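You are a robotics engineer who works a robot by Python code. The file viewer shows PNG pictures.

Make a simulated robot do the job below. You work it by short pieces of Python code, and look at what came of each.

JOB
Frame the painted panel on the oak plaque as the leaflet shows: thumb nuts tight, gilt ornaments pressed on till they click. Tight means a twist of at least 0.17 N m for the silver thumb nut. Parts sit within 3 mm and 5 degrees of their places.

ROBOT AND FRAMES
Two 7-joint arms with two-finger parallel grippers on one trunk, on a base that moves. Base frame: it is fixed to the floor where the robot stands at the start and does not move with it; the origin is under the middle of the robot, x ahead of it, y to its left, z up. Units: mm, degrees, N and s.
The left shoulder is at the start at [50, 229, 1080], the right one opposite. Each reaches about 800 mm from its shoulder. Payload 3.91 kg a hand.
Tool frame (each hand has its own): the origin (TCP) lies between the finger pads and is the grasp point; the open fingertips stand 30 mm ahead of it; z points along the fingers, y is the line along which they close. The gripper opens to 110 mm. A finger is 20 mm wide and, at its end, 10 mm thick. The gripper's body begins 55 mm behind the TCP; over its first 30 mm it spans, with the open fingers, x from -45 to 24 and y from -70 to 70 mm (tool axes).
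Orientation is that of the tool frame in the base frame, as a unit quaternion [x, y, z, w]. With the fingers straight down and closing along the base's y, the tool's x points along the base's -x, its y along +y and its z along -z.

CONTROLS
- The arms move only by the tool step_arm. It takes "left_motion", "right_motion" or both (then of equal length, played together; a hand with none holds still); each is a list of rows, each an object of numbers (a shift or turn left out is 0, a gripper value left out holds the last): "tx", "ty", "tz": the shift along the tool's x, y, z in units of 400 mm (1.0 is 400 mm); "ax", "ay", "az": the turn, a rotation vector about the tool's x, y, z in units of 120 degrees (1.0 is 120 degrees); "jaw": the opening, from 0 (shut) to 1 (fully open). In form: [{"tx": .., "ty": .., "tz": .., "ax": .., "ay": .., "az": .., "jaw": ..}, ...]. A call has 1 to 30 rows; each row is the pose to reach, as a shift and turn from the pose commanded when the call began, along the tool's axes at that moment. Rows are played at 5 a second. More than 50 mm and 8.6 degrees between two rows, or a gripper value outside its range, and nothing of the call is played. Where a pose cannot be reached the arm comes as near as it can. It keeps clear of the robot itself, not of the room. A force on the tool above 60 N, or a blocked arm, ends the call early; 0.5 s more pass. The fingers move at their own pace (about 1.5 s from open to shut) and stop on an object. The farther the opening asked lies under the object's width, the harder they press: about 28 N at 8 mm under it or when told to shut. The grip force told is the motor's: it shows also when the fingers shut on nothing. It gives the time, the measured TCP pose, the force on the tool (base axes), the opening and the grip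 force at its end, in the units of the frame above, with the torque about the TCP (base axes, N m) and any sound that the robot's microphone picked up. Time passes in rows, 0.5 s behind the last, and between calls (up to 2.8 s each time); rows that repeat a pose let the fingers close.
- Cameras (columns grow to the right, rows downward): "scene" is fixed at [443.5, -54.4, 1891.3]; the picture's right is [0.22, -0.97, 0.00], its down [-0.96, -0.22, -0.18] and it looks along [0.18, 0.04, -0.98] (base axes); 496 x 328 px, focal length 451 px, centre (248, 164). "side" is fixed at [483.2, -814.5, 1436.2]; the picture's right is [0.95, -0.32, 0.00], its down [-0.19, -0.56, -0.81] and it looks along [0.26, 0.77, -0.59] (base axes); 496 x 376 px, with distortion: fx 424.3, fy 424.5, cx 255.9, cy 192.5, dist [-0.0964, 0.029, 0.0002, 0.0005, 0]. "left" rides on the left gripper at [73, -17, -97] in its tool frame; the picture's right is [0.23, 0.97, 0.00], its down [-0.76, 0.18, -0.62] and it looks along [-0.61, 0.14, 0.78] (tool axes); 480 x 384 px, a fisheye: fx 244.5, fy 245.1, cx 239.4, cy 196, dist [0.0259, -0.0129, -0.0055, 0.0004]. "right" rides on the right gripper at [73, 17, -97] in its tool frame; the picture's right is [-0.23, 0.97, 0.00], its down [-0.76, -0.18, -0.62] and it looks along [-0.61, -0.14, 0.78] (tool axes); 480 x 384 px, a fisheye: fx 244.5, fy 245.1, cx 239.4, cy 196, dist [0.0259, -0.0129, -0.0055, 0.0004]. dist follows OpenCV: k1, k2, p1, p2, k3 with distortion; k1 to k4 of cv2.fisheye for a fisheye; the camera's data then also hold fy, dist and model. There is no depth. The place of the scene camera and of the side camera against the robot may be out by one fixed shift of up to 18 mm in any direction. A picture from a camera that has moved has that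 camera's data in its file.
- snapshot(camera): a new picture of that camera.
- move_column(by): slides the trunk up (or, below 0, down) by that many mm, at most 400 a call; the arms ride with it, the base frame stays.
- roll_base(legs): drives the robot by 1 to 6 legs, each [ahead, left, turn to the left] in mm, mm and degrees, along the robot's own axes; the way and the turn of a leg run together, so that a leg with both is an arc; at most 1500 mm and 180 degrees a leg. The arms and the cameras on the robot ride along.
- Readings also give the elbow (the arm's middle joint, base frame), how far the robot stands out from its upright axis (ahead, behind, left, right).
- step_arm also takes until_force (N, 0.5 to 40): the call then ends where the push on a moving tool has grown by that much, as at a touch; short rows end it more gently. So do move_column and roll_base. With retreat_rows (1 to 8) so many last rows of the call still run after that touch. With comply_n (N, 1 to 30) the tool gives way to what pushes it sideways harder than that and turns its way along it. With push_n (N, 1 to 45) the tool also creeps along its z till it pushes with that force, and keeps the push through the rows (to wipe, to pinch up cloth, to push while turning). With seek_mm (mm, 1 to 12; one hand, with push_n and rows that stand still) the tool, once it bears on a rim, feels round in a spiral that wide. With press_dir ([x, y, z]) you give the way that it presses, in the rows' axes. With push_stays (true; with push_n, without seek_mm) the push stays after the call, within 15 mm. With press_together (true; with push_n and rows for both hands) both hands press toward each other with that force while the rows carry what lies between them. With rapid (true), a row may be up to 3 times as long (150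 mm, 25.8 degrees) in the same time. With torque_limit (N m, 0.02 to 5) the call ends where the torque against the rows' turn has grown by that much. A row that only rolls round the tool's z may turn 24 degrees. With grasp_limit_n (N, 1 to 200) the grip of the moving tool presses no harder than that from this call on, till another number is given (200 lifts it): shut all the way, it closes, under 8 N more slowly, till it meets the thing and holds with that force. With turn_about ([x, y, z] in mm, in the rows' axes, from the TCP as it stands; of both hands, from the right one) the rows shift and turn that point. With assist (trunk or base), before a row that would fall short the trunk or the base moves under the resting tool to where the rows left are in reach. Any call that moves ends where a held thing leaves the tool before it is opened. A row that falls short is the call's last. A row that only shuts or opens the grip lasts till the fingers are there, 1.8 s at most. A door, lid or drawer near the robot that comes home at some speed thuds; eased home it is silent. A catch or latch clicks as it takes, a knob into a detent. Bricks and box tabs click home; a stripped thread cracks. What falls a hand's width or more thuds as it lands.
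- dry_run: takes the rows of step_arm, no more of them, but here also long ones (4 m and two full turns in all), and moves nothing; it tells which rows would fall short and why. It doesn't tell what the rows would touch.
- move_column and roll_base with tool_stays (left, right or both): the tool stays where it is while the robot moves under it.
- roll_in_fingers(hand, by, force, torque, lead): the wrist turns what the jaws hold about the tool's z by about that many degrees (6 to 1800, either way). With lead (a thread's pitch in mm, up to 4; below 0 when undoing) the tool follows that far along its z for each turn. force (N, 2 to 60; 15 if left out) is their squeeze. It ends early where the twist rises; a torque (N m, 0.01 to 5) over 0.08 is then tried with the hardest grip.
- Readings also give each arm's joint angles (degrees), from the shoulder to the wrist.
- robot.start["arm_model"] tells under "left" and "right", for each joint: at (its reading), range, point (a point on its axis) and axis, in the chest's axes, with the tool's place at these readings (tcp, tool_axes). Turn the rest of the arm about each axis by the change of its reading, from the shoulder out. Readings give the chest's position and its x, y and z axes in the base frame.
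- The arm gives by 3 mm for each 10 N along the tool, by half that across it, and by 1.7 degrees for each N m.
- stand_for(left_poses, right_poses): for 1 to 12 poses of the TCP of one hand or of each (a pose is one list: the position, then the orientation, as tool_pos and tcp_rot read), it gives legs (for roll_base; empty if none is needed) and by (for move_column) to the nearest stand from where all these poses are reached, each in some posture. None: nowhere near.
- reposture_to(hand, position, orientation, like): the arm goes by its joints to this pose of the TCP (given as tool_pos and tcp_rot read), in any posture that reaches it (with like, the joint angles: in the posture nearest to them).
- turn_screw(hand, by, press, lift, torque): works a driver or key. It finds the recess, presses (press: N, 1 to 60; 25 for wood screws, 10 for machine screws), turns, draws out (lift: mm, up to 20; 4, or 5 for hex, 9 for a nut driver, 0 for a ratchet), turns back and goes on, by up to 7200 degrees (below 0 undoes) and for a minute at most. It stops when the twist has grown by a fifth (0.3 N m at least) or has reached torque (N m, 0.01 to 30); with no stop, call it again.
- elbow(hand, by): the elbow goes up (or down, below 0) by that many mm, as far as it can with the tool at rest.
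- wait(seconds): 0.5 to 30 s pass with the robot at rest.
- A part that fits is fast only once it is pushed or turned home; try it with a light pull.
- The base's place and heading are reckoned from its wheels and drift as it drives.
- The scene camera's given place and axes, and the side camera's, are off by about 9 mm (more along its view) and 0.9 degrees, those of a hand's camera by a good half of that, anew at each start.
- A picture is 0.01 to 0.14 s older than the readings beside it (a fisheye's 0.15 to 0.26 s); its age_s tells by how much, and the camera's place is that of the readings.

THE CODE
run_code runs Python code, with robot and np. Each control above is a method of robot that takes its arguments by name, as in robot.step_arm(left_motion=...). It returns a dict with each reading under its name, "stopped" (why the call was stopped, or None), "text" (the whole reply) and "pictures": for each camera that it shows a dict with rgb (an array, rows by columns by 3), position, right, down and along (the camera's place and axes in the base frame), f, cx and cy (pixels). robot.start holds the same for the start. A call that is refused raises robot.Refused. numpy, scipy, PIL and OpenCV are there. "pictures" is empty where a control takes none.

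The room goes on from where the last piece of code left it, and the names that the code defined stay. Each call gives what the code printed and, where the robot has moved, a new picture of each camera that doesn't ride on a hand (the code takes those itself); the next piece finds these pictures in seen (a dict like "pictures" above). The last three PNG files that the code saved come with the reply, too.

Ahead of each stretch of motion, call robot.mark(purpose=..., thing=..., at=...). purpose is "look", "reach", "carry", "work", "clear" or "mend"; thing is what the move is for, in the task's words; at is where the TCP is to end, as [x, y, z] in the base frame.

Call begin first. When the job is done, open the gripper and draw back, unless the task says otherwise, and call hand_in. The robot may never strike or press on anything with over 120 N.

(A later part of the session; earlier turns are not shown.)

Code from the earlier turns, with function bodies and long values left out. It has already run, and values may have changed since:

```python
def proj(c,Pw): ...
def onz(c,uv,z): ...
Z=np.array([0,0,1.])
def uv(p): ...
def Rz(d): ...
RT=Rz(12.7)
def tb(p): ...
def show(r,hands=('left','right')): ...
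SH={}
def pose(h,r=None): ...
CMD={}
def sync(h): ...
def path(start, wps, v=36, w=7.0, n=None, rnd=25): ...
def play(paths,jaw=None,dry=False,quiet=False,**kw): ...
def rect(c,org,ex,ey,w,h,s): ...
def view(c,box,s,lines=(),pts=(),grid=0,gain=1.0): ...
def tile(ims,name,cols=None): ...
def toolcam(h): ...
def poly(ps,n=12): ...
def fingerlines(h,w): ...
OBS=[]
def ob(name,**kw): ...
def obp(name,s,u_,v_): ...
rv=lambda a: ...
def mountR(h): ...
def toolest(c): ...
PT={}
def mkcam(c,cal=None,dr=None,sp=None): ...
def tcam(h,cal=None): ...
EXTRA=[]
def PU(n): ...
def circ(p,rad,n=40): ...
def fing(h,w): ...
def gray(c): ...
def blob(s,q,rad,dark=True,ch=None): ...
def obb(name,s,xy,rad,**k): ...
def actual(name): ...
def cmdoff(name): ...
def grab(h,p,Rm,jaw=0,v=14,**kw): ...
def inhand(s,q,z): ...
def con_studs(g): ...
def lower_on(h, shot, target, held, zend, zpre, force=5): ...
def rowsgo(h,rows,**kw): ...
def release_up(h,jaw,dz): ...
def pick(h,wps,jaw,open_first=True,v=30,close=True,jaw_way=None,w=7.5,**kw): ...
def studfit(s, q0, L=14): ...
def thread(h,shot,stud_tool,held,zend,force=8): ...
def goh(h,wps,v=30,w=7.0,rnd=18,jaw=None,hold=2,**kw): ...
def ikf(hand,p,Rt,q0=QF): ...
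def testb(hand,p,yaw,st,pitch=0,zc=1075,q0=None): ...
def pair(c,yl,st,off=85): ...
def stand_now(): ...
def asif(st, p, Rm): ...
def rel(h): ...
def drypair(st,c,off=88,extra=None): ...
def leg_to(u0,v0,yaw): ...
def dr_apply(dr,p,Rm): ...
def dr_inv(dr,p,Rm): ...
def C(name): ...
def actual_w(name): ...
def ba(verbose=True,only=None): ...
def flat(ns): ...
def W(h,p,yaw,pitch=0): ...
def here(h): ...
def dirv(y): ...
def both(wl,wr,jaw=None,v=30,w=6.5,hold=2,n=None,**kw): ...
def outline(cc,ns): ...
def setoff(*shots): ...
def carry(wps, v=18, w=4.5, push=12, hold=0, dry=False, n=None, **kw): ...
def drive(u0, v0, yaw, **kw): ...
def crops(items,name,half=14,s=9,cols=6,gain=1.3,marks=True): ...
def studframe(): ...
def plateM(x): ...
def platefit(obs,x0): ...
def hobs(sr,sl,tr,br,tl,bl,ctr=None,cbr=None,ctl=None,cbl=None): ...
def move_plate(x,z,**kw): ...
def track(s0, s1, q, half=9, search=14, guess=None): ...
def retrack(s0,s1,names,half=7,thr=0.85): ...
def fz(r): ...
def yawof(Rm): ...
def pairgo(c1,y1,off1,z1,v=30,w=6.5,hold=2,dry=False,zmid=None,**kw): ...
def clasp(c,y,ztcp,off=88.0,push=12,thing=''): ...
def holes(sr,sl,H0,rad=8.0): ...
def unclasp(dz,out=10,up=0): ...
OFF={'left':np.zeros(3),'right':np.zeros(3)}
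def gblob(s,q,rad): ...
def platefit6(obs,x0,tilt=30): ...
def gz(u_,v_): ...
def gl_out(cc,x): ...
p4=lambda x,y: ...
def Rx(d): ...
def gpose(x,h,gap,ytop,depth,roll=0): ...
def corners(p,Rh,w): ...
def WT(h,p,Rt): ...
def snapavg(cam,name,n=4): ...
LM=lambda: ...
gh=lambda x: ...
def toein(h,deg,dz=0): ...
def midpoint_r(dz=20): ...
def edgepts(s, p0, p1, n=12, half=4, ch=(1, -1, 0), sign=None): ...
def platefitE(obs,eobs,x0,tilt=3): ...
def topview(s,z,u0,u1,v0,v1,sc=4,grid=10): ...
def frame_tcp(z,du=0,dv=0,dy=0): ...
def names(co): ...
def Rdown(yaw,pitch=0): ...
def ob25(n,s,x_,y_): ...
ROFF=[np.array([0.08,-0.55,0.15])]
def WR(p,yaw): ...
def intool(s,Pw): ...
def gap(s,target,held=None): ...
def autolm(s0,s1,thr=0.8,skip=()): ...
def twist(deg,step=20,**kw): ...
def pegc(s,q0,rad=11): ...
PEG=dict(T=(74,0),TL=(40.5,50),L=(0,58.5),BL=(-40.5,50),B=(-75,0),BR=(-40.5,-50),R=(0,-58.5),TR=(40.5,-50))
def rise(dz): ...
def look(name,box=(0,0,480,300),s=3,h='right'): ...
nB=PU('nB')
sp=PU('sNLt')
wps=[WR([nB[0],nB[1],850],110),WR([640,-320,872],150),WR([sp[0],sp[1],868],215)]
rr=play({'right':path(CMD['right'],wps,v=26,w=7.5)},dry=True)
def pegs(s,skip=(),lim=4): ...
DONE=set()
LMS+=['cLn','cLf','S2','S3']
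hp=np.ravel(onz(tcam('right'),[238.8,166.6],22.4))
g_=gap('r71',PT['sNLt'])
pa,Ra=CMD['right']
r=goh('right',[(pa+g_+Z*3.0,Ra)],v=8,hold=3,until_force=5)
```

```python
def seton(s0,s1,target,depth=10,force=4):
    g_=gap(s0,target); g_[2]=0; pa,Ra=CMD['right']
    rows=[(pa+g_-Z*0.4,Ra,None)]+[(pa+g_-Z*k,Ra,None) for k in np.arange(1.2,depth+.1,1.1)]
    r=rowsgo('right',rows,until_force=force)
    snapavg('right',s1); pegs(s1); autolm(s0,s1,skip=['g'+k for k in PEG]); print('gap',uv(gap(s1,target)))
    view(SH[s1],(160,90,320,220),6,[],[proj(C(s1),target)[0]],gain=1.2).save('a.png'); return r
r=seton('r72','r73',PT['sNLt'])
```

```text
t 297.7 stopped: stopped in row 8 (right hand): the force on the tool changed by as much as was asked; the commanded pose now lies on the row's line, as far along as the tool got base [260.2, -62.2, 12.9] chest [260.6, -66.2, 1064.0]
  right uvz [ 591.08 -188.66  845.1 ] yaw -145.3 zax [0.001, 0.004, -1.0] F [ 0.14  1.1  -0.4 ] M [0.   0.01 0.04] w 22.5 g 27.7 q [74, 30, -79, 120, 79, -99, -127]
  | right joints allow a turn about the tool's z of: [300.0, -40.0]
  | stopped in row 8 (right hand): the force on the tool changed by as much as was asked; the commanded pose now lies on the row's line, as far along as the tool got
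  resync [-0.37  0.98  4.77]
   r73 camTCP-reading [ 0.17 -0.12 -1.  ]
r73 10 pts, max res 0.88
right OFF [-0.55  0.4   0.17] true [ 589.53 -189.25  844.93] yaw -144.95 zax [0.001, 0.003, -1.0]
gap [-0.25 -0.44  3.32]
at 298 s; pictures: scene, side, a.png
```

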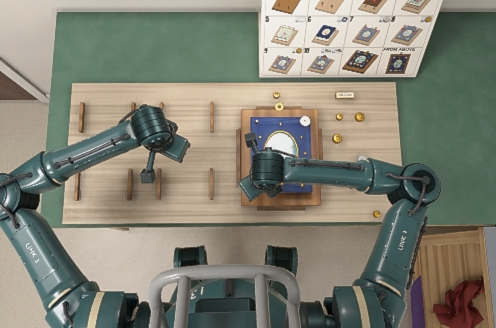

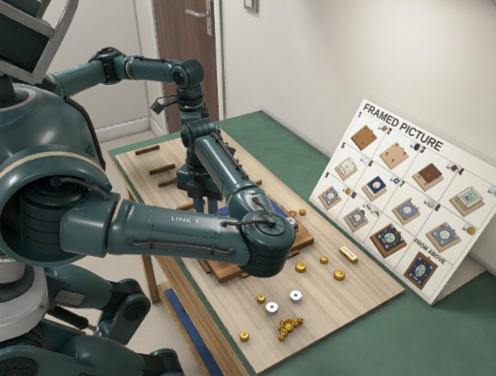

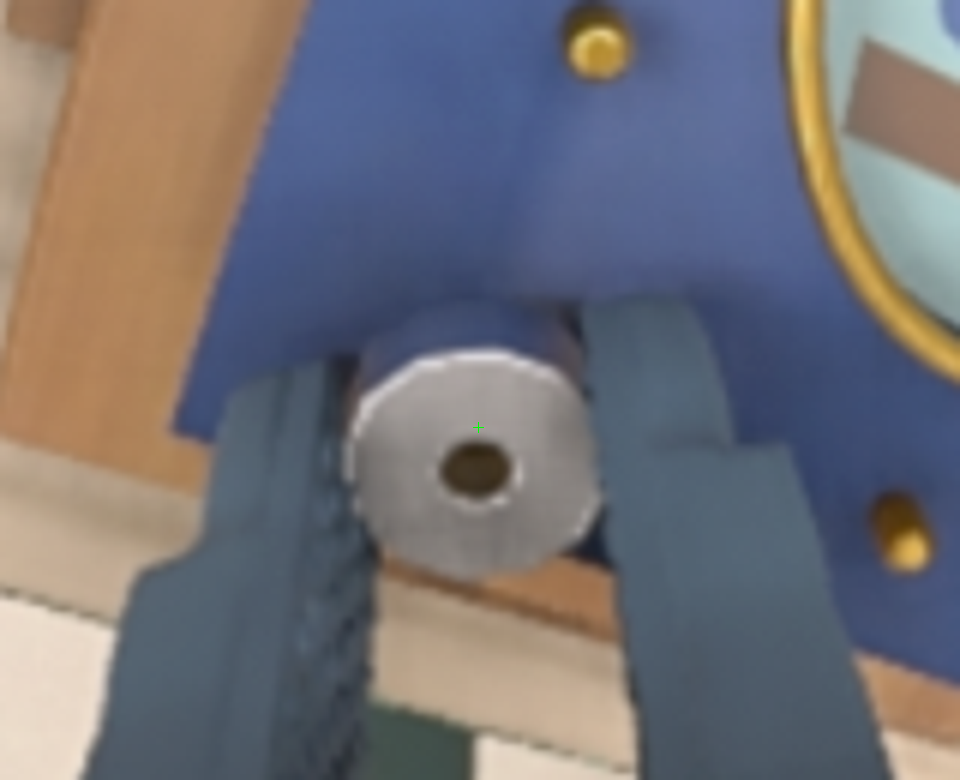

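```python
def roll(deg,dz=0,step=22,jaw0=None,jaw1=None,hold=0,shift=None,**kw):
    # turn about the tool's own axis from the commanded pose; keeps CMD
    pa,Ra=CMD['right']; n=int(np.ceil(abs(deg)/step))+1; f=np.r_[0.45,np.ones(n-2),0.55].cumsum(); f/=f[-1]
    sh=np.zeros(3) if shift is None else Ra.T@shift
    rows=[dict(jaw=jaw0/110)] if jaw0 is not None else []
    mk=lambda k:dict(az=float(deg*k/120),tx=float(sh[0]*k/400),ty=float(sh[1]*k/400),tz=float((dz+sh[2])*k/400))
    rows+=[mk(k) for k in f]+[mk(1)]*hold
    if jaw1 is not None: rows+=[dict(mk(1),jaw=jaw1/110)]
    r=robot.step_arm(right_motion=rows,**kw); show(r,('right',))
    if r['stopped'] or kw.get('push_n'): sync('right')
    else: CMD['right']=(pa+Ra@(sh+[0,0,dz]),Ra@Rz(deg))
    return r
robot.mark(purpose='work',thing='silver thumb nut',at=(pose('right')[0]-5*Z).tolist())
r=roll(280,turn_about=[0.2,0,26],push_n=3,torque_limit=0.12); tot=280
assert not r['stopped']
r=roll(-300,jaw0=32,jaw1=0)
snapavg('right','r74')
r=roll(300,dz=0.85,torque_limit=0.1); tot+=300
view(SH['r74'],(160,90,320,220),6,gain=1.2).save('a.png')
```

```text
t 301.1 stopped: None base [260.2, -62.2, 12.9] chest [260.4, -66.1, 1064.0]
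  right uvz [ 590.4  -189.43  845.  ] yaw -65.1 zax [0.003, 0.003, -1.0] F [0.74 3.73 2.2 ] M [-0.02  0.01  0.02] w 22.5 g 28.1 q [55, 24, -60, 120, 67, -116, 147]
  | right joints allow a turn about the tool's z of: [20.0, -320.0]
t 305.8 stopped: None base [260.1, -62.2, 12.9] chest [258.4, -64.9, 1066.0]
  right uvz [ 590.68 -189.09  843.9 ] yaw -125.3 zax [-0.004, 0.0, -1.0] F [-1.08  0.65 -0.6 ] M [0.   0.01 0.03] w 23.8 g 28.1 q [82, 30, -89, 119, 83, -91, -146]
  | right joints allow a turn about the tool's z of: [320.0, -20.0]
   r74 camTCP-reading [ 0.98  0.99 -1.27]
t 309.4 stopped: None base [260.2, -62.3, 12.9] chest [260.7, -64.7, 1063.7]
  right uvz [ 592.43 -188.15  841.8 ] yaw -65.2 zax [-0.001, -0.002, -1.0] F [-0.77 -0.24  0.  ] M [0.03 0.   0.03] w 23.8 g 27.8 q [72, 29, -78, 119, 78, -100, 153]
  | right joints allow a turn about the tool's z of: [20.0, -320.0]
at 309 s; pictures: scene, side, a.png
```

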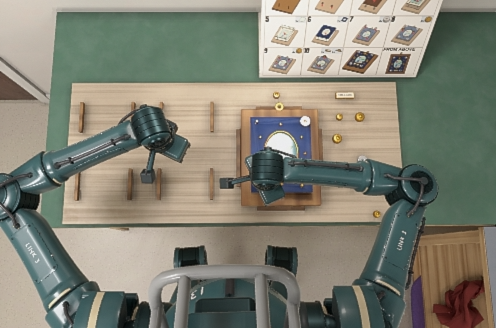

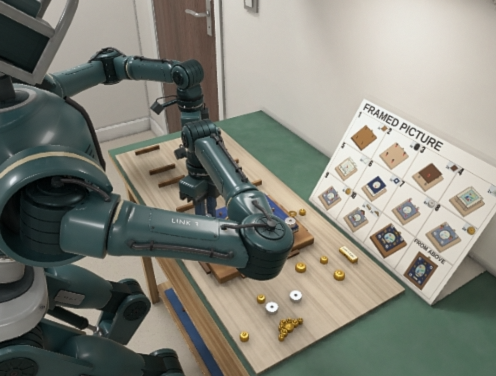

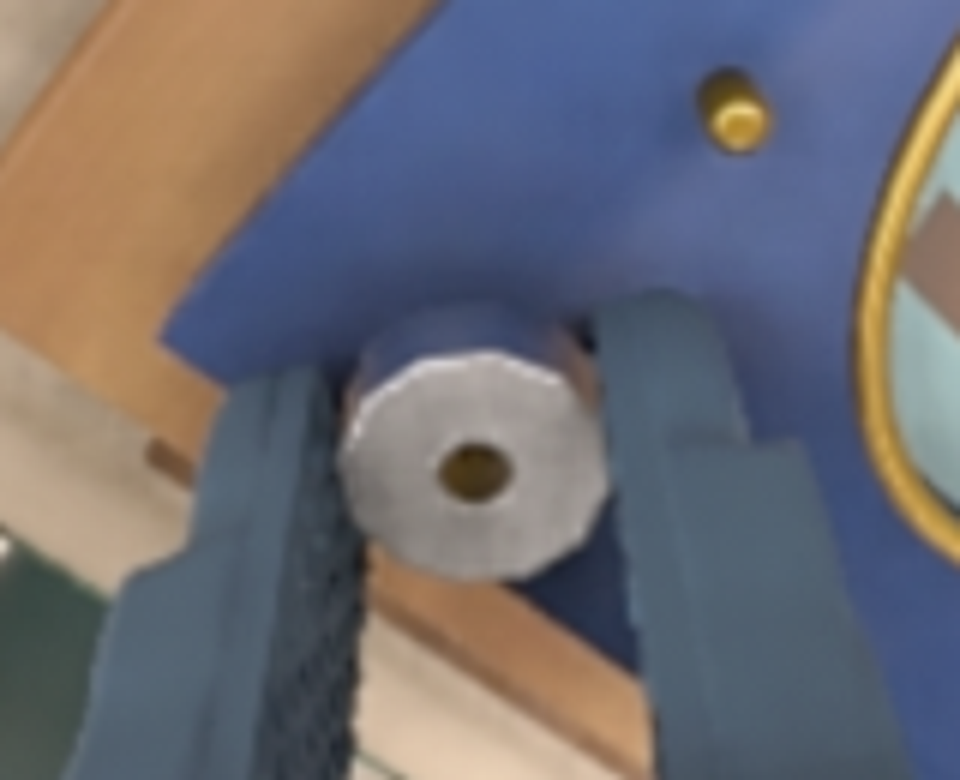

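```python
for k in range(2):
    r=roll(-300,dz=-0.5,jaw0=32,jaw1=0); assert not r['stopped']
    r=roll(300,dz=0.85,torque_limit=0.1); assert not r['stopped']; tot+=300
r=roll(-300,dz=-0.5,jaw0=32,jaw1=0); assert not r['stopped']
def yawof(h='right'):
    R_=RT.T@pose(h)[1]; return np.degrees(np.arctan2(-R_[1,0],-R_[0,0]))
ya=yawof()
r=roll(300,dz=0.85,step=10.5,torque_limit=0.07); tot+=(ya-yawof())%360; print(tot)
```

```text
t 313.7 stopped: None base [260.2, -62.2, 12.9] chest [260.8, -65.6, 1066.9]
  right uvz [ 590.73 -190.22  843.1 ] yaw -125.3 zax [-0.002, -0.001, -1.0] F [ 0.85  0.12 -0.5 ] M [0.04 0.02 0.06] w 23.5 g 28.2 q [84, 30, -91, 119, 84, -89, -146]
  | right joints allow a turn about the tool's z of: [320.0, -20.0]
t 317.7 stopped: None base [260.2, -62.2, 12.9] chest [258.6, -64.8, 1064.2]
  right uvz [ 591.21 -189.92  841.3 ] yaw -65.2 zax [0.002, -0.004, -1.0] F [-0.6   0.96  0.  ] M [ 0.04 -0.08 -0.01] w 23.5 g 27.5 q [72, 29, -78, 119, 78, -100, 152]
  | right joints allow a turn about the tool's z of: [20.0, -320.0]
t 322.5 stopped: None base [260.2, -62.2, 12.9] chest [259.8, -65.9, 1067.2]
  right uvz [ 591.62 -189.91  843.9 ] yaw -125.3 zax [-0.001, -0.003, -1.0] F [ 0.93  0.51 -0.4 ] M [-0.01  0.03  0.03] w 22.5 g 27.8 q [84, 30, -90, 119, 84, -90, -146]
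  | right joints allow a turn about the tool's z of: [320.0, -20.0]
t 326.4 stopped: None base [260.2, -62.3, 12.9] chest [259.2, -64.9, 1064.6]
  right uvz [ 590.45 -188.73  842.7 ] yaw -65.3 zax [0.001, 0.002, -1.0] F [-0.43 -0.11  2.  ] M [-0.01  0.02 -0.04] w 22.4 g 28.3 q [72, 30, -78, 119, 78, -100, 153]
  | right joints allow a turn about the tool's z of: [20.0, -320.0]
t 330.8 stopped: None base [260.2, -62.3, 12.9] chest [259.5, -66.1, 1068.2]
  right uvz [ 590.8  -189.01  843.1 ] yaw -125.4 zax [0.0, 0.004, -1.0] F [ 0.66 -1.17 -0.1 ] M [ 0.01 -0.02  0.03] w 23.8 g 28.1 q [84, 31, -90, 119, 84, -90, -146]
  | right joints allow a turn about the tool's z of: [320.0, -20.0]
t 336.7 stopped: stopped in row 23 (right hand): the torque grew by the amount asked; the commanded pose is now the measured one base [260.2, -62.2, 12.9] chest [259.0, -65.1, 1061.5]
  right uvz [ 590.49 -189.04  842.5 ] yaw 13.3 zax [0.002, 0.0, -1.0] F [0.85 0.12 0.3 ] M [ 0.    0.02 -0.06] w 23.8 g 28.2 q [77, 30, -82, 120, 80, -97, 75]
  | right joints allow a turn about the tool's z of: [100.0, -240.0]
  | stopped in row 23 (right hand): the torque grew by the amount asked; the commanded pose is now the measured one
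1401.2377765633892
at 337 s; pictures: scene, side
```

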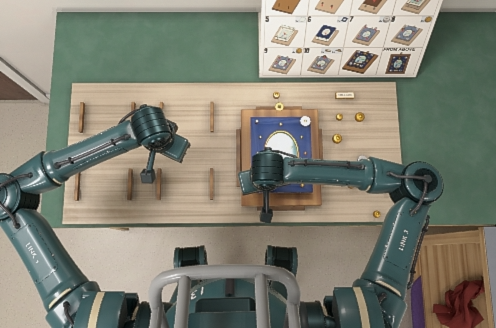

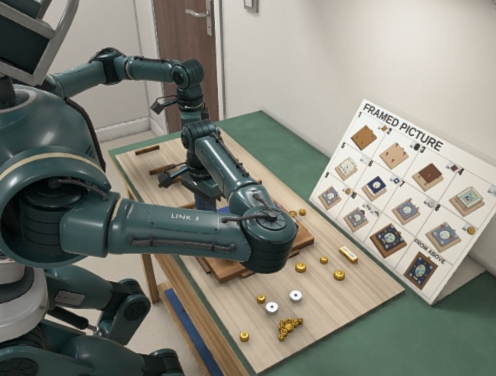

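```python
r=robot.roll_in_fingers(hand='right',by=90,force=28,torque=0.23,lead=1.0); show(r,('right',)); sync('right')
look('r75')
```

```text
t 349.3 stopped: the twist at the wrist rose to the torque asked for base [260.2, -62.3, 12.9] chest [259.0, -65.1, 1061.5]
  right uvz [ 590.82 -188.91  842.2 ] yaw 19.3 zax [0.004, -0.002, -1.0] F [ 0.67 -0.66  1.  ] M [-0.02  0.    0.  ] w 37.3 g 0.0 q [76, 30, -81, 119, 80, -98, 68]
  | fingers rolled: 37.0
  | strokes: 2
  | stopped: the twist at the wrist rose to the torque asked for
   r75 camTCP-reading [ 1.3  -0.24 -0.41]
at 349 s; pictures: scene, side, a.png
```

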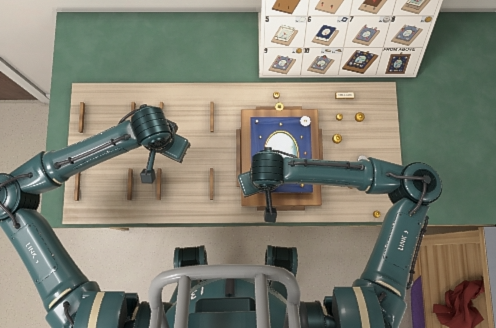

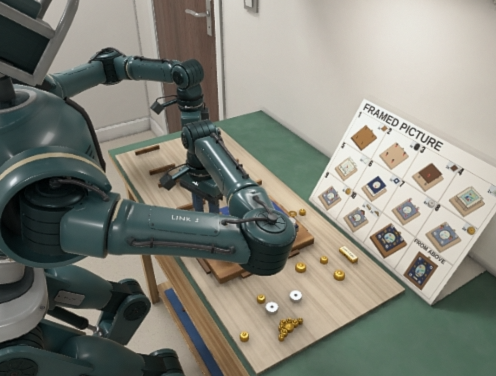

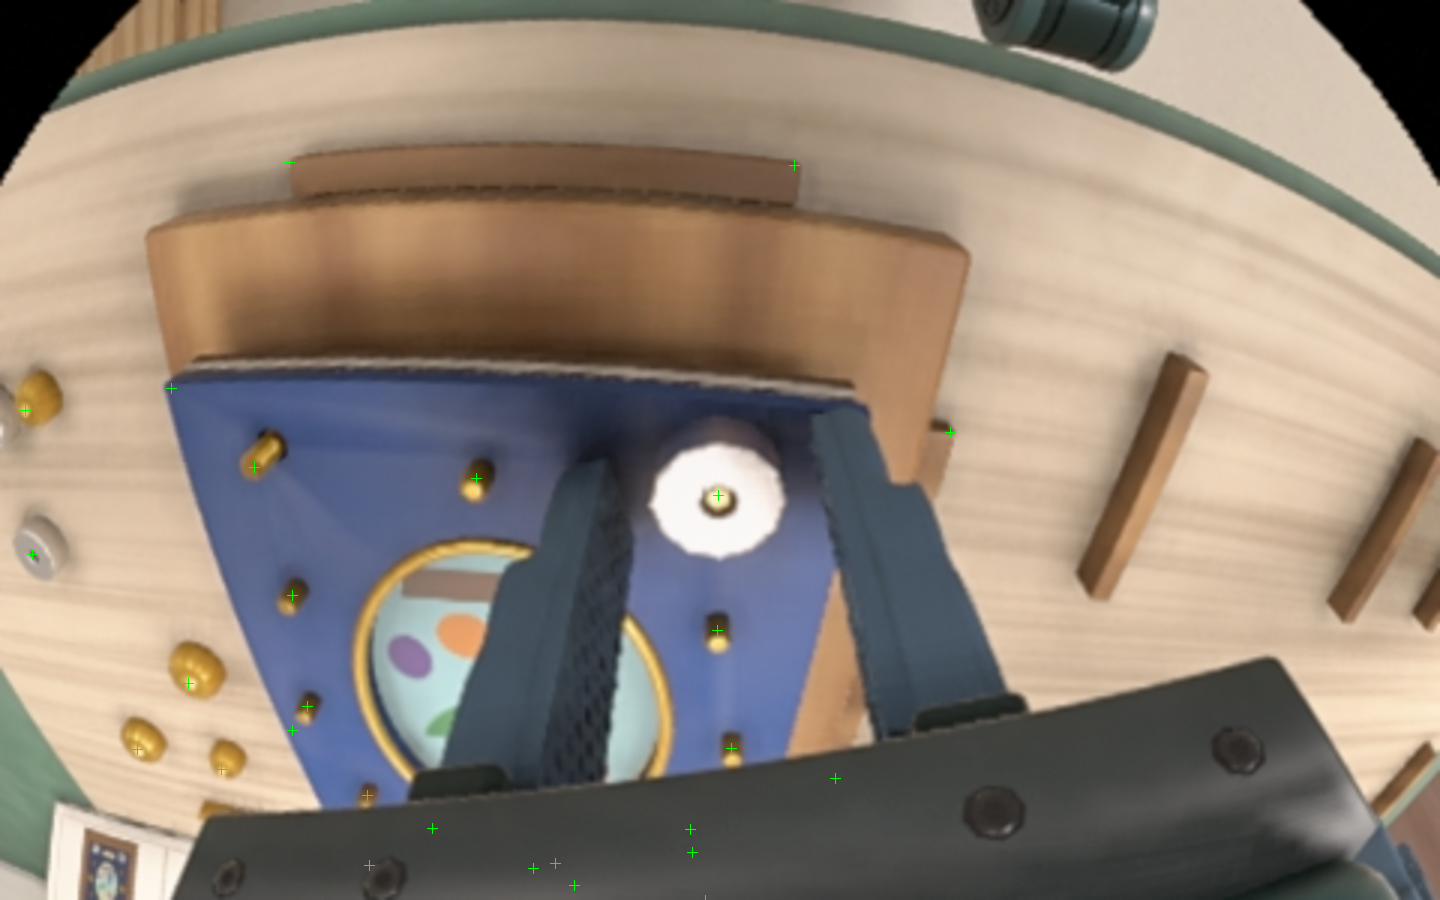

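```python
print(pegs('r75'))
for n,xy in dict(cNr=(291,158),cNl=(800,165),cLn=(951,432),sNRt=(251,466),nC=(34,556),sNLt=(719,497)).items(): ob(n,r75=xy)
sg=ba(only=['r75']); setoff('r75')
nC=PU('nC'); OFF['right']=tb([0.6,-0.3,-0.3])
pa,Ra=CMD['right']
robot.mark(purpose='reach',thing='silver thumb nut',at=WR([nC[0],nC[1],790],125)[0].tolist())
r=goh('right',[(pa+Z*28,Ra),WR([645,-390,866],100),WR([nC[0],nC[1],815],125)],v=28,jaw=36,hold=3)
look('r76')
```

```text
['BL', 'B', 'BR', 'R']
left [ 1.63 -2.11  2.29  0.18  0.11  0.38] +- [0.26 0.24 0.31 0.08 0.06 0.06]
right [-2.85 -1.58  6.38  0.51 -0.43 -0.16] +- [0.2  0.18 0.27 0.06 0.05 0.05]
drift {0: array([-2.16,  2.59,  0.24]), 2: array([-2.3 , -5.35, -0.51]), 3: array([-1.64, -0.92,  0.18]), 4: array([-2.55, -4.43, -0.3 ]), 5: array([-1.68, -0.78,  0.38])}
l26 rms 0.48 [ 0.34 -0.05  0.38 -0.02  0.06 -0.05] [('cLn', [-1.3, -0.2])]
le0 rms 0.42 [ 0.05  0.08  0.2  -0.01 -0.02 -0.05] [('bcNR', [0.6, -1.3])]
r52 rms 0.59 [ 0.38  0.32 -0.46 -0.05  0.03 -0.09] [('cFl', [-1.4, 1.4])]
r75 rms 0.44 [ 0.31 -0.15 -0.73 -0.05  0.01  0.05] []
right OFF [-0.81  0.17  1.  ] true [ 589.56 -189.29  841.2 ] yaw 19.8 zax [0.003, -0.001, -1.0]
t 354.4 stopped: None base [260.2, -62.3, 12.9] chest [259.0, -65.1, 1060.3]
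  right uvz [ 665.35 -449.06  814.5 ] yaw 125.0 zax [-0.001, -0.002, -1.0] F [ 0.52  0.5  -0.5 ] M [ 0.01 -0.01  0.  ] w 35.5 g 0.0 q [73, 67, -80, 108, 82, -87, -85]
  | right joints allow a turn about the tool's z of: [250.0, -80.0]
  meas-cmd [ 0.68 -1.03 -0.2 ]
   r76 camTCP-reading [ 0.49  0.43 -0.58]
at 354 s; pictures: scene, side, a.png
```

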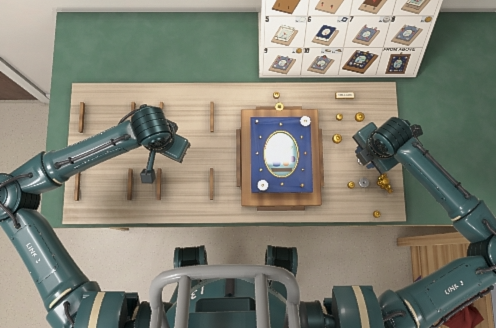

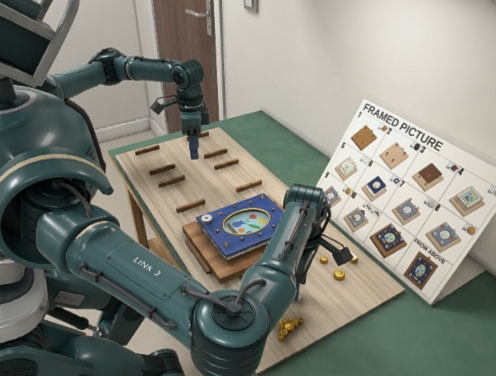

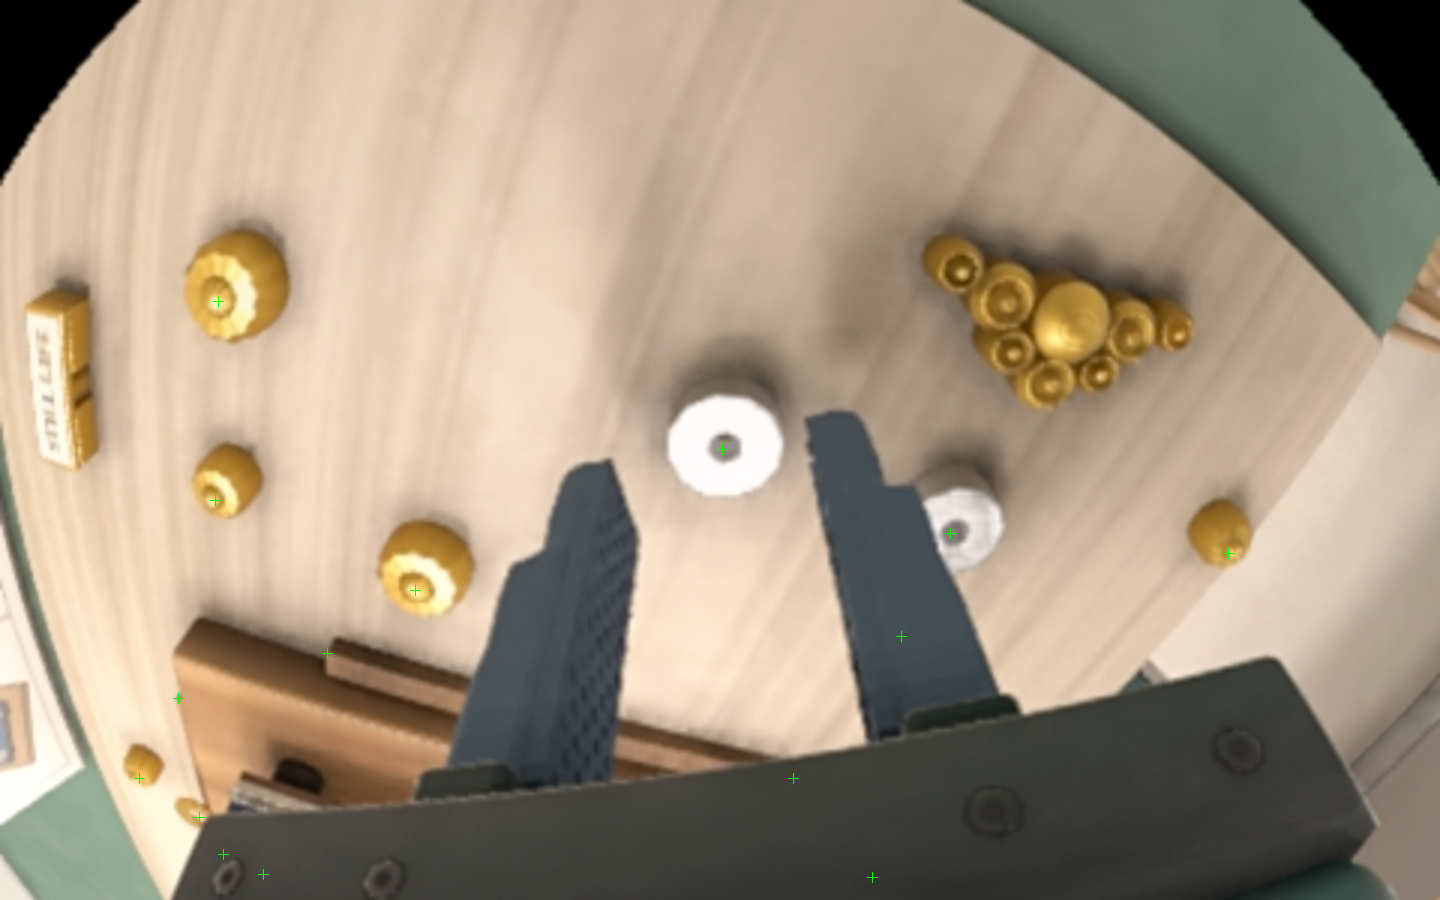

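```python
for n,xy in dict(nC=(725,446),nD=(955,531),L2=(417,587),L1=(218,297),S1=(215,496),cRf=(327,651),S3=(1233,550)).items(): ob(n,r76=xy)
sg=ba(only=['r76']); setoff('r76'); print(intool('r76',PT['nC']))
nC=PU('nC'); r=grab('right',*WR([nC[0],nC[1],790.3],125),jaw=0,v=7,grasp_limit_n=200)
snapavg('right','r77'); view(SH['r77'],(205,130,275,200),8,grid=5).save('b.png')
assert 22<r['right_gripper_width']<26
LMS.remove('nC')
sp=PU('sFLt'); OFF['right']=tb([-0.4,-1.0,-0.8])
robot.mark(purpose='carry',thing='silver thumb nut',at=WR([sp[0],sp[1],845],205)[0].tolist())
wps=[WR([nC[0],nC[1],835],127),WR([690,-350,873],155),WR([sp[0],sp[1],868],205)]
rr=play({'right':path(CMD['right'],wps,v=26,w=7.5)},dry=True)
if 'every row' in rr['text']:
    r=goh('right',wps,v=26,w=7.5,hold=3); look('r78')
```

```text
left [ 1.66 -2.1   2.27  0.17  0.12  0.39] +- [0.26 0.24 0.31 0.08 0.06 0.06]
right [-2.85 -1.6   6.37  0.51 -0.43 -0.16] +- [0.2  0.18 0.27 0.06 0.05 0.05]
drift {0: array([-2.23,  2.59,  0.23]), 2: array([-2.3 , -5.26, -0.51]), 3: array([-1.64, -0.92,  0.18]), 4: array([-2.59, -4.35, -0.3 ]), 5: array([-1.67, -0.73,  0.38])}
l26 rms 0.48 [ 0.34 -0.02  0.38 -0.02  0.06 -0.05] [('cLn', [-1.3, -0.2])]
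le0 rms 0.42 [ 0.05  0.11  0.22 -0.01 -0.03 -0.05] [('bcNR', [0.6, -1.3])]
r52 rms 0.59 [ 0.41  0.31 -0.45 -0.05  0.03 -0.09] [('cFl', [-1.4, 1.4])]
r76 rms 0.18 [-0.15  1.   -0.22  0.04 -0.01  0.02] []
right OFF [-1.  -0.2  0.7] true [ 665.33 -447.49  814.  ] yaw 125.43 zax [-0.0, -0.001, -1.0]
[-0.93  1.29 46.25]
t 356.4 stopped: None base [260.2, -62.3, 12.9] chest [259.0, -65.1, 1060.3]
  right uvz [ 663.9  -448.22  790.2 ] yaw 125.0 zax [-0.001, -0.002, -1.0] F [ 0.2  -0.04  1.  ] M [ 0.04 -0.02  0.  ] w 23.6 g 28.1 q [70, 66, -81, 107, 80, -84, -85]
  | right joints allow a turn about the tool's z of: [260.0, -80.0]
  meas-cmd [ 0.84 -0.18 -0.8 ]
   r77 camTCP-reading [ 0.89 -0.99 -1.88]
every row is in reach
t 360.7 stopped: None base [260.2, -62.3, 12.9] chest [259.4, -65.0, 1064.1]
  right uvz [ 748.64 -176.81  866.4 ] yaw -155.0 zax [-0.002, 0.002, -1.0] F [-0.31 -1.37 -0.2 ] M [ 0.01 -0.01  0.  ] w 23.5 g 27.7 q [83, 19, -81, 80, 82, -95, -144]
  | right joints allow a turn about the tool's z of: [320.0, -20.0]
  meas-cmd [-1.74  0.06 -0.8 ]
   r78 camTCP-reading [ 1.18  0.68 -0.47]
at 361 s; pictures: scene, side, b.png, a.png
```

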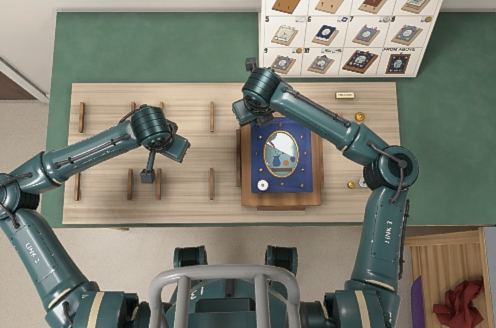

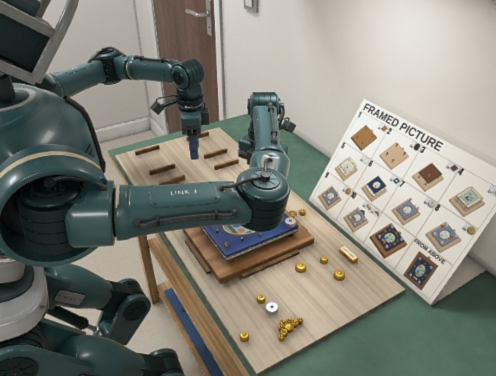

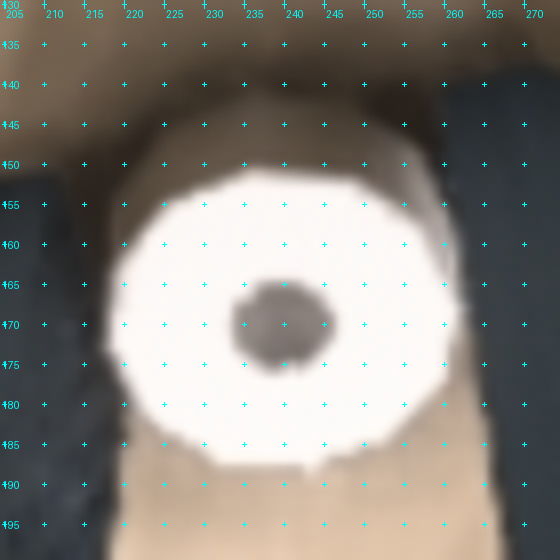

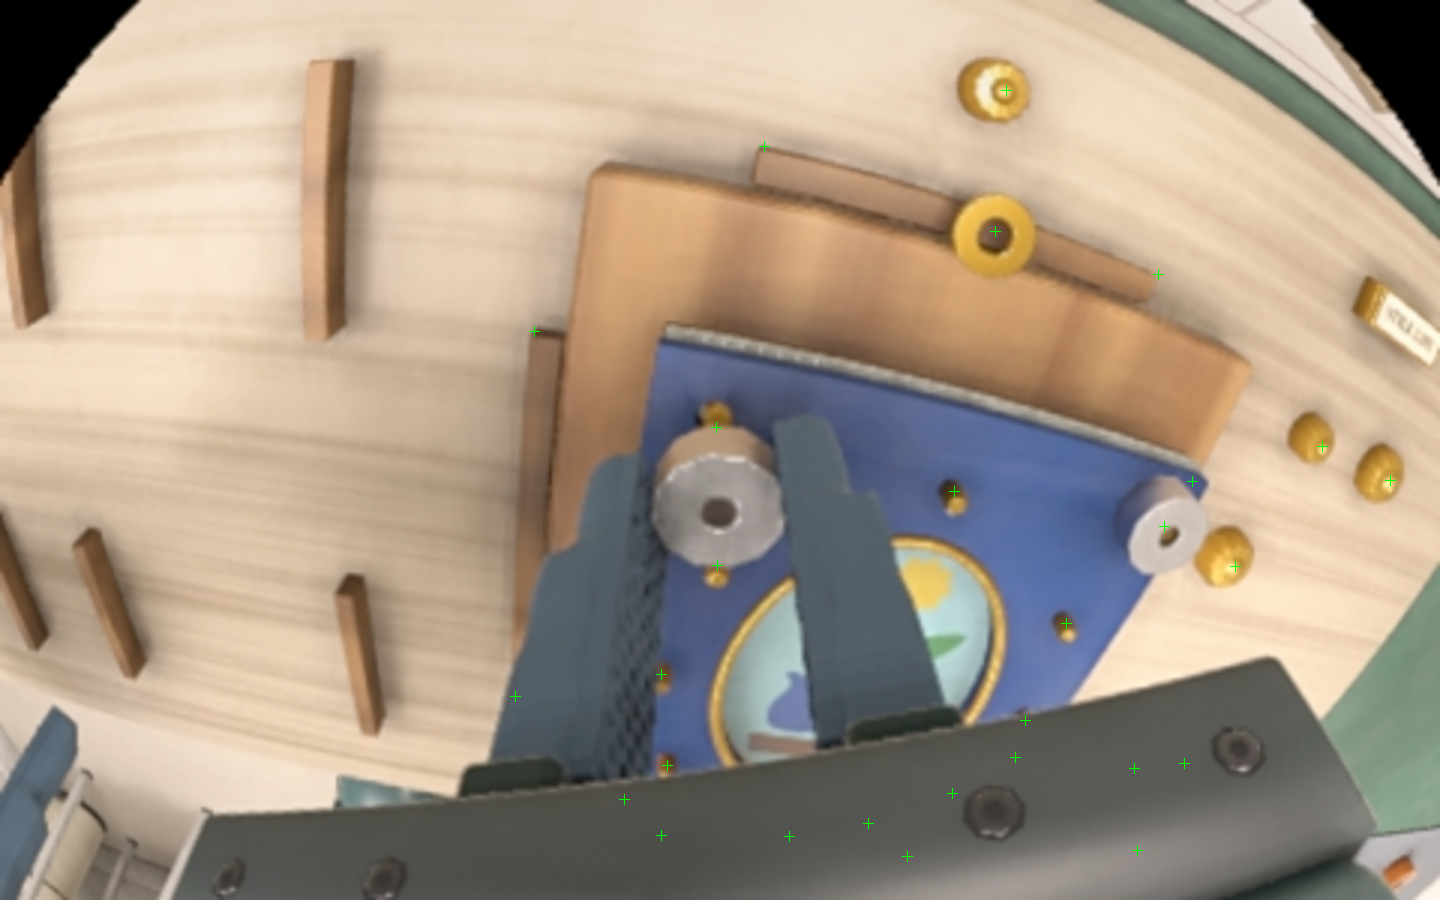

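```python
print(pegs('r78',skip=('TL','L','BL','R')))
for n,xy in dict(ring=(994,235),cFl=(763,148),cFr=(1158,277),cLf=(534,333),S0=(1003,91),L2=(1234,567),NFR=(1168,535)).items(): ob(n,r78=xy)
sg=ba(only=['r78']); setoff('r78'); LMS.append('NFR')
hp=np.ravel(onz(tcam('right'),[239.7,170.1],21.7)); print(hp); HELD=np.array([hp[0],hp[1],31.8])
g_=gap('r78',PT['sFLt']); print(uv(g_),PU('sFLt'))
pa,Ra=CMD['right']
r=goh('right',[(pa+g_+Z*3.0,Ra)],v=8,hold=3,until_force=5)
snapavg('right','r79'); pegs('r79',skip=('TL','L','BL','R')); autolm('r78','r79',skip=['g'+k for k in PEG]); print(uv(gap('r79',PT['sFLt'])))
```

```text
['T', 'TR']
left [ 1.66 -2.11  2.25  0.17  0.12  0.39] +- [0.26 0.24 0.31 0.08 0.06 0.06]
right [-2.87 -1.6   6.37  0.5  -0.43 -0.16] +- [0.2  0.18 0.27 0.06 0.05 0.05]
drift {0: array([-2.23,  2.56,  0.23]), 2: array([-2.32, -5.27, -0.51]), 3: array([-1.64, -0.93,  0.18]), 4: array([-2.62, -4.36, -0.3 ]), 5: array([-1.66, -0.74,  0.38])}
l26 rms 0.48 [ 0.35 -0.02  0.38 -0.02  0.06 -0.05] [('cLn', [-1.3, -0.2])]
le0 rms 0.42 [ 0.04  0.12  0.23 -0.01 -0.03 -0.05] [('bcNR', [0.6, -1.3])]
r52 rms 0.6 [ 0.38  0.39 -0.43 -0.05  0.03 -0.08] [('cFl', [-1.4, 1.4]), ('nC', [0.1, 1.2])]
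r78 rms 0.38 [ 0.7  -0.04 -0.65 -0.01 -0.    0.01] []
right OFF [ 0.47 -0.14  1.67] true [ 747.78 -175.85  865.53] yaw -154.58 zax [-0.002, 0.001, -1.0]
[-1.2   0.02 21.7 ]
[  1.97   1.39 -17.85] [ 748.6  -174.96  815.88]
t 362.3 stopped: None base [260.2, -62.3, 12.9] chest [259.4, -65.0, 1064.1]
  right uvz [ 751.64 -175.34  851.2 ] yaw -155.0 zax [-0.002, 0.002, -1.0] F [-0.08  0.12  0.  ] M [-0.01  0.   -0.02] w 23.5 g 28.2 q [81, 18, -82, 79, 81, -94, -145]
  | right joints allow a turn about the tool's z of: [320.0, -20.0]
  meas-cmd [-0.71  0.15 -1.15]
   r79 camTCP-reading [ 1.39 -0.19 -1.37]
r79 9 pts, max res 0.54
right OFF [0.14 0.25 1.81] true [ 750.07 -174.83  850.54] yaw -154.6 zax [-0.002, 0.002, -1.0]
[-0.33  0.36 -2.86]
at 362 s; pictures: scene, side
```

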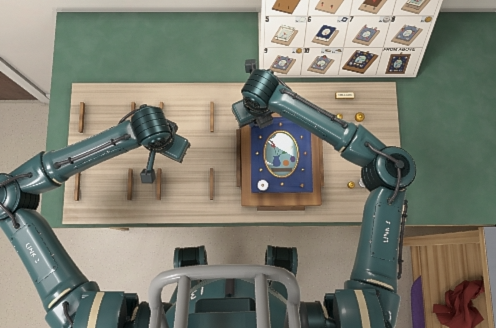

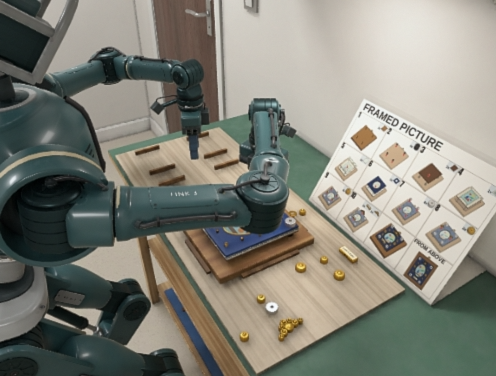

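```python
r=seton('r79','r80',PT['sFLt'])
```

```text
t 364.2 stopped: stopped in row 7 (right hand): the force on the tool changed by as much as was asked; the commanded pose now lies on the row's line, as far along as the tool got base [260.2, -62.2, 12.9] chest [259.8, -66.2, 1067.2]
  right uvz [ 751.65 -174.83  848.5 ] yaw -155.0 zax [-0.002, -0.0, -1.0] F [-1.11 -1.29  0.8 ] M [-0.05  0.   -0.01] w 23.5 g 27.8 q [81, 18, -82, 79, 81, -94, -145]
  | right joints allow a turn about the tool's z of: [320.0, -20.0]
  | stopped in row 7 (right hand): the force on the tool changed by as much as was asked; the commanded pose now lies on the row's line, as far along as the tool got
  resync [-0.37  0.29  6.15]
   r80 camTCP-reading [ 1.22 -0.33 -0.15]
r80 11 pts, max res 0.5
right OFF [-0.55  0.44  0.46] true [ 750.05 -174.37  848.04] yaw -154.62 zax [-0.003, -0.0, -1.0]
gap [-0.3  -0.03 -0.36]
at 364 s; pictures: scene, side, a.png
```

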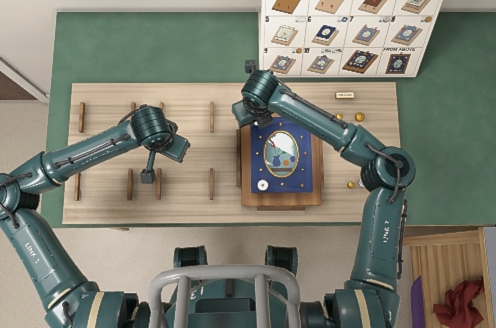

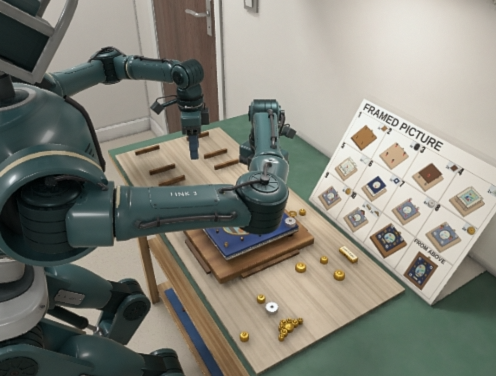

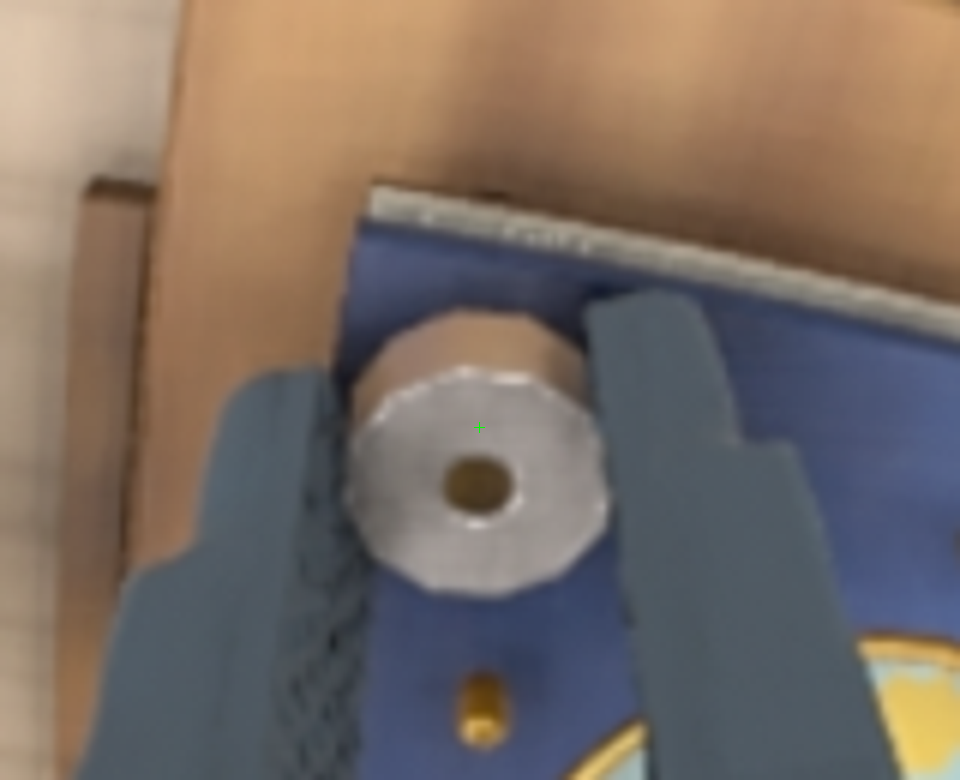

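```python
r=robot.step_arm(right_motion=[dict(tz=0)]*3,push_n=6,seek_mm=2.5); show(r,('right',)); sync('right')
snapavg('right','r81'); pegs('r81',skip=('L','BL','R')); autolm('r80','r81',skip=['g'+k for k in PEG]); print('gap',uv(gap('r81',PT['sFLt'])))
view(SH['r81'],(160,90,320,220),6,[],[proj(C('r81'),PT['sFLt'])[0]],gain=1.2).save('a.png')
```

```text
t 371.0 stopped: stopped in row 3 (right hand): it sank and bears again, or is held from two sides; the commanded pose is now the measured one base [260.1, -62.4, 12.9] chest [259.9, -66.2, 1067.1]
  right uvz [ 752.01 -177.36  843.4 ] yaw -157.2 zax [0.005, 0.012, -1.0] F [ 0.42 -1.32  0.8 ] M [ 0.05 -0.05 -0.03] w 22.9 g 28.1 q [80, 19, -81, 80, 80, -93, -142]
  | right joints allow a turn about the tool's z of: [320.0, -30.0]
  | the right tool went since the first touch: [-0.6, -1.0, -4.6]
  | stopped in row 3 (right hand): it sank and bears again, or is held from two sides; the commanded pose is now the measured one
   r81 camTCP-reading [ 0.56  0.6  -0.11]
r81 9 pts, max res 0.84
right OFF [ 0.41 -0.96  0.23] true [ 749.44 -175.5   843.17] yaw -156.83 zax [0.003, 0.013, -1.0]
gap [0.15 0.64 4.52]
at 371 s; pictures: scene, side, a.png
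```

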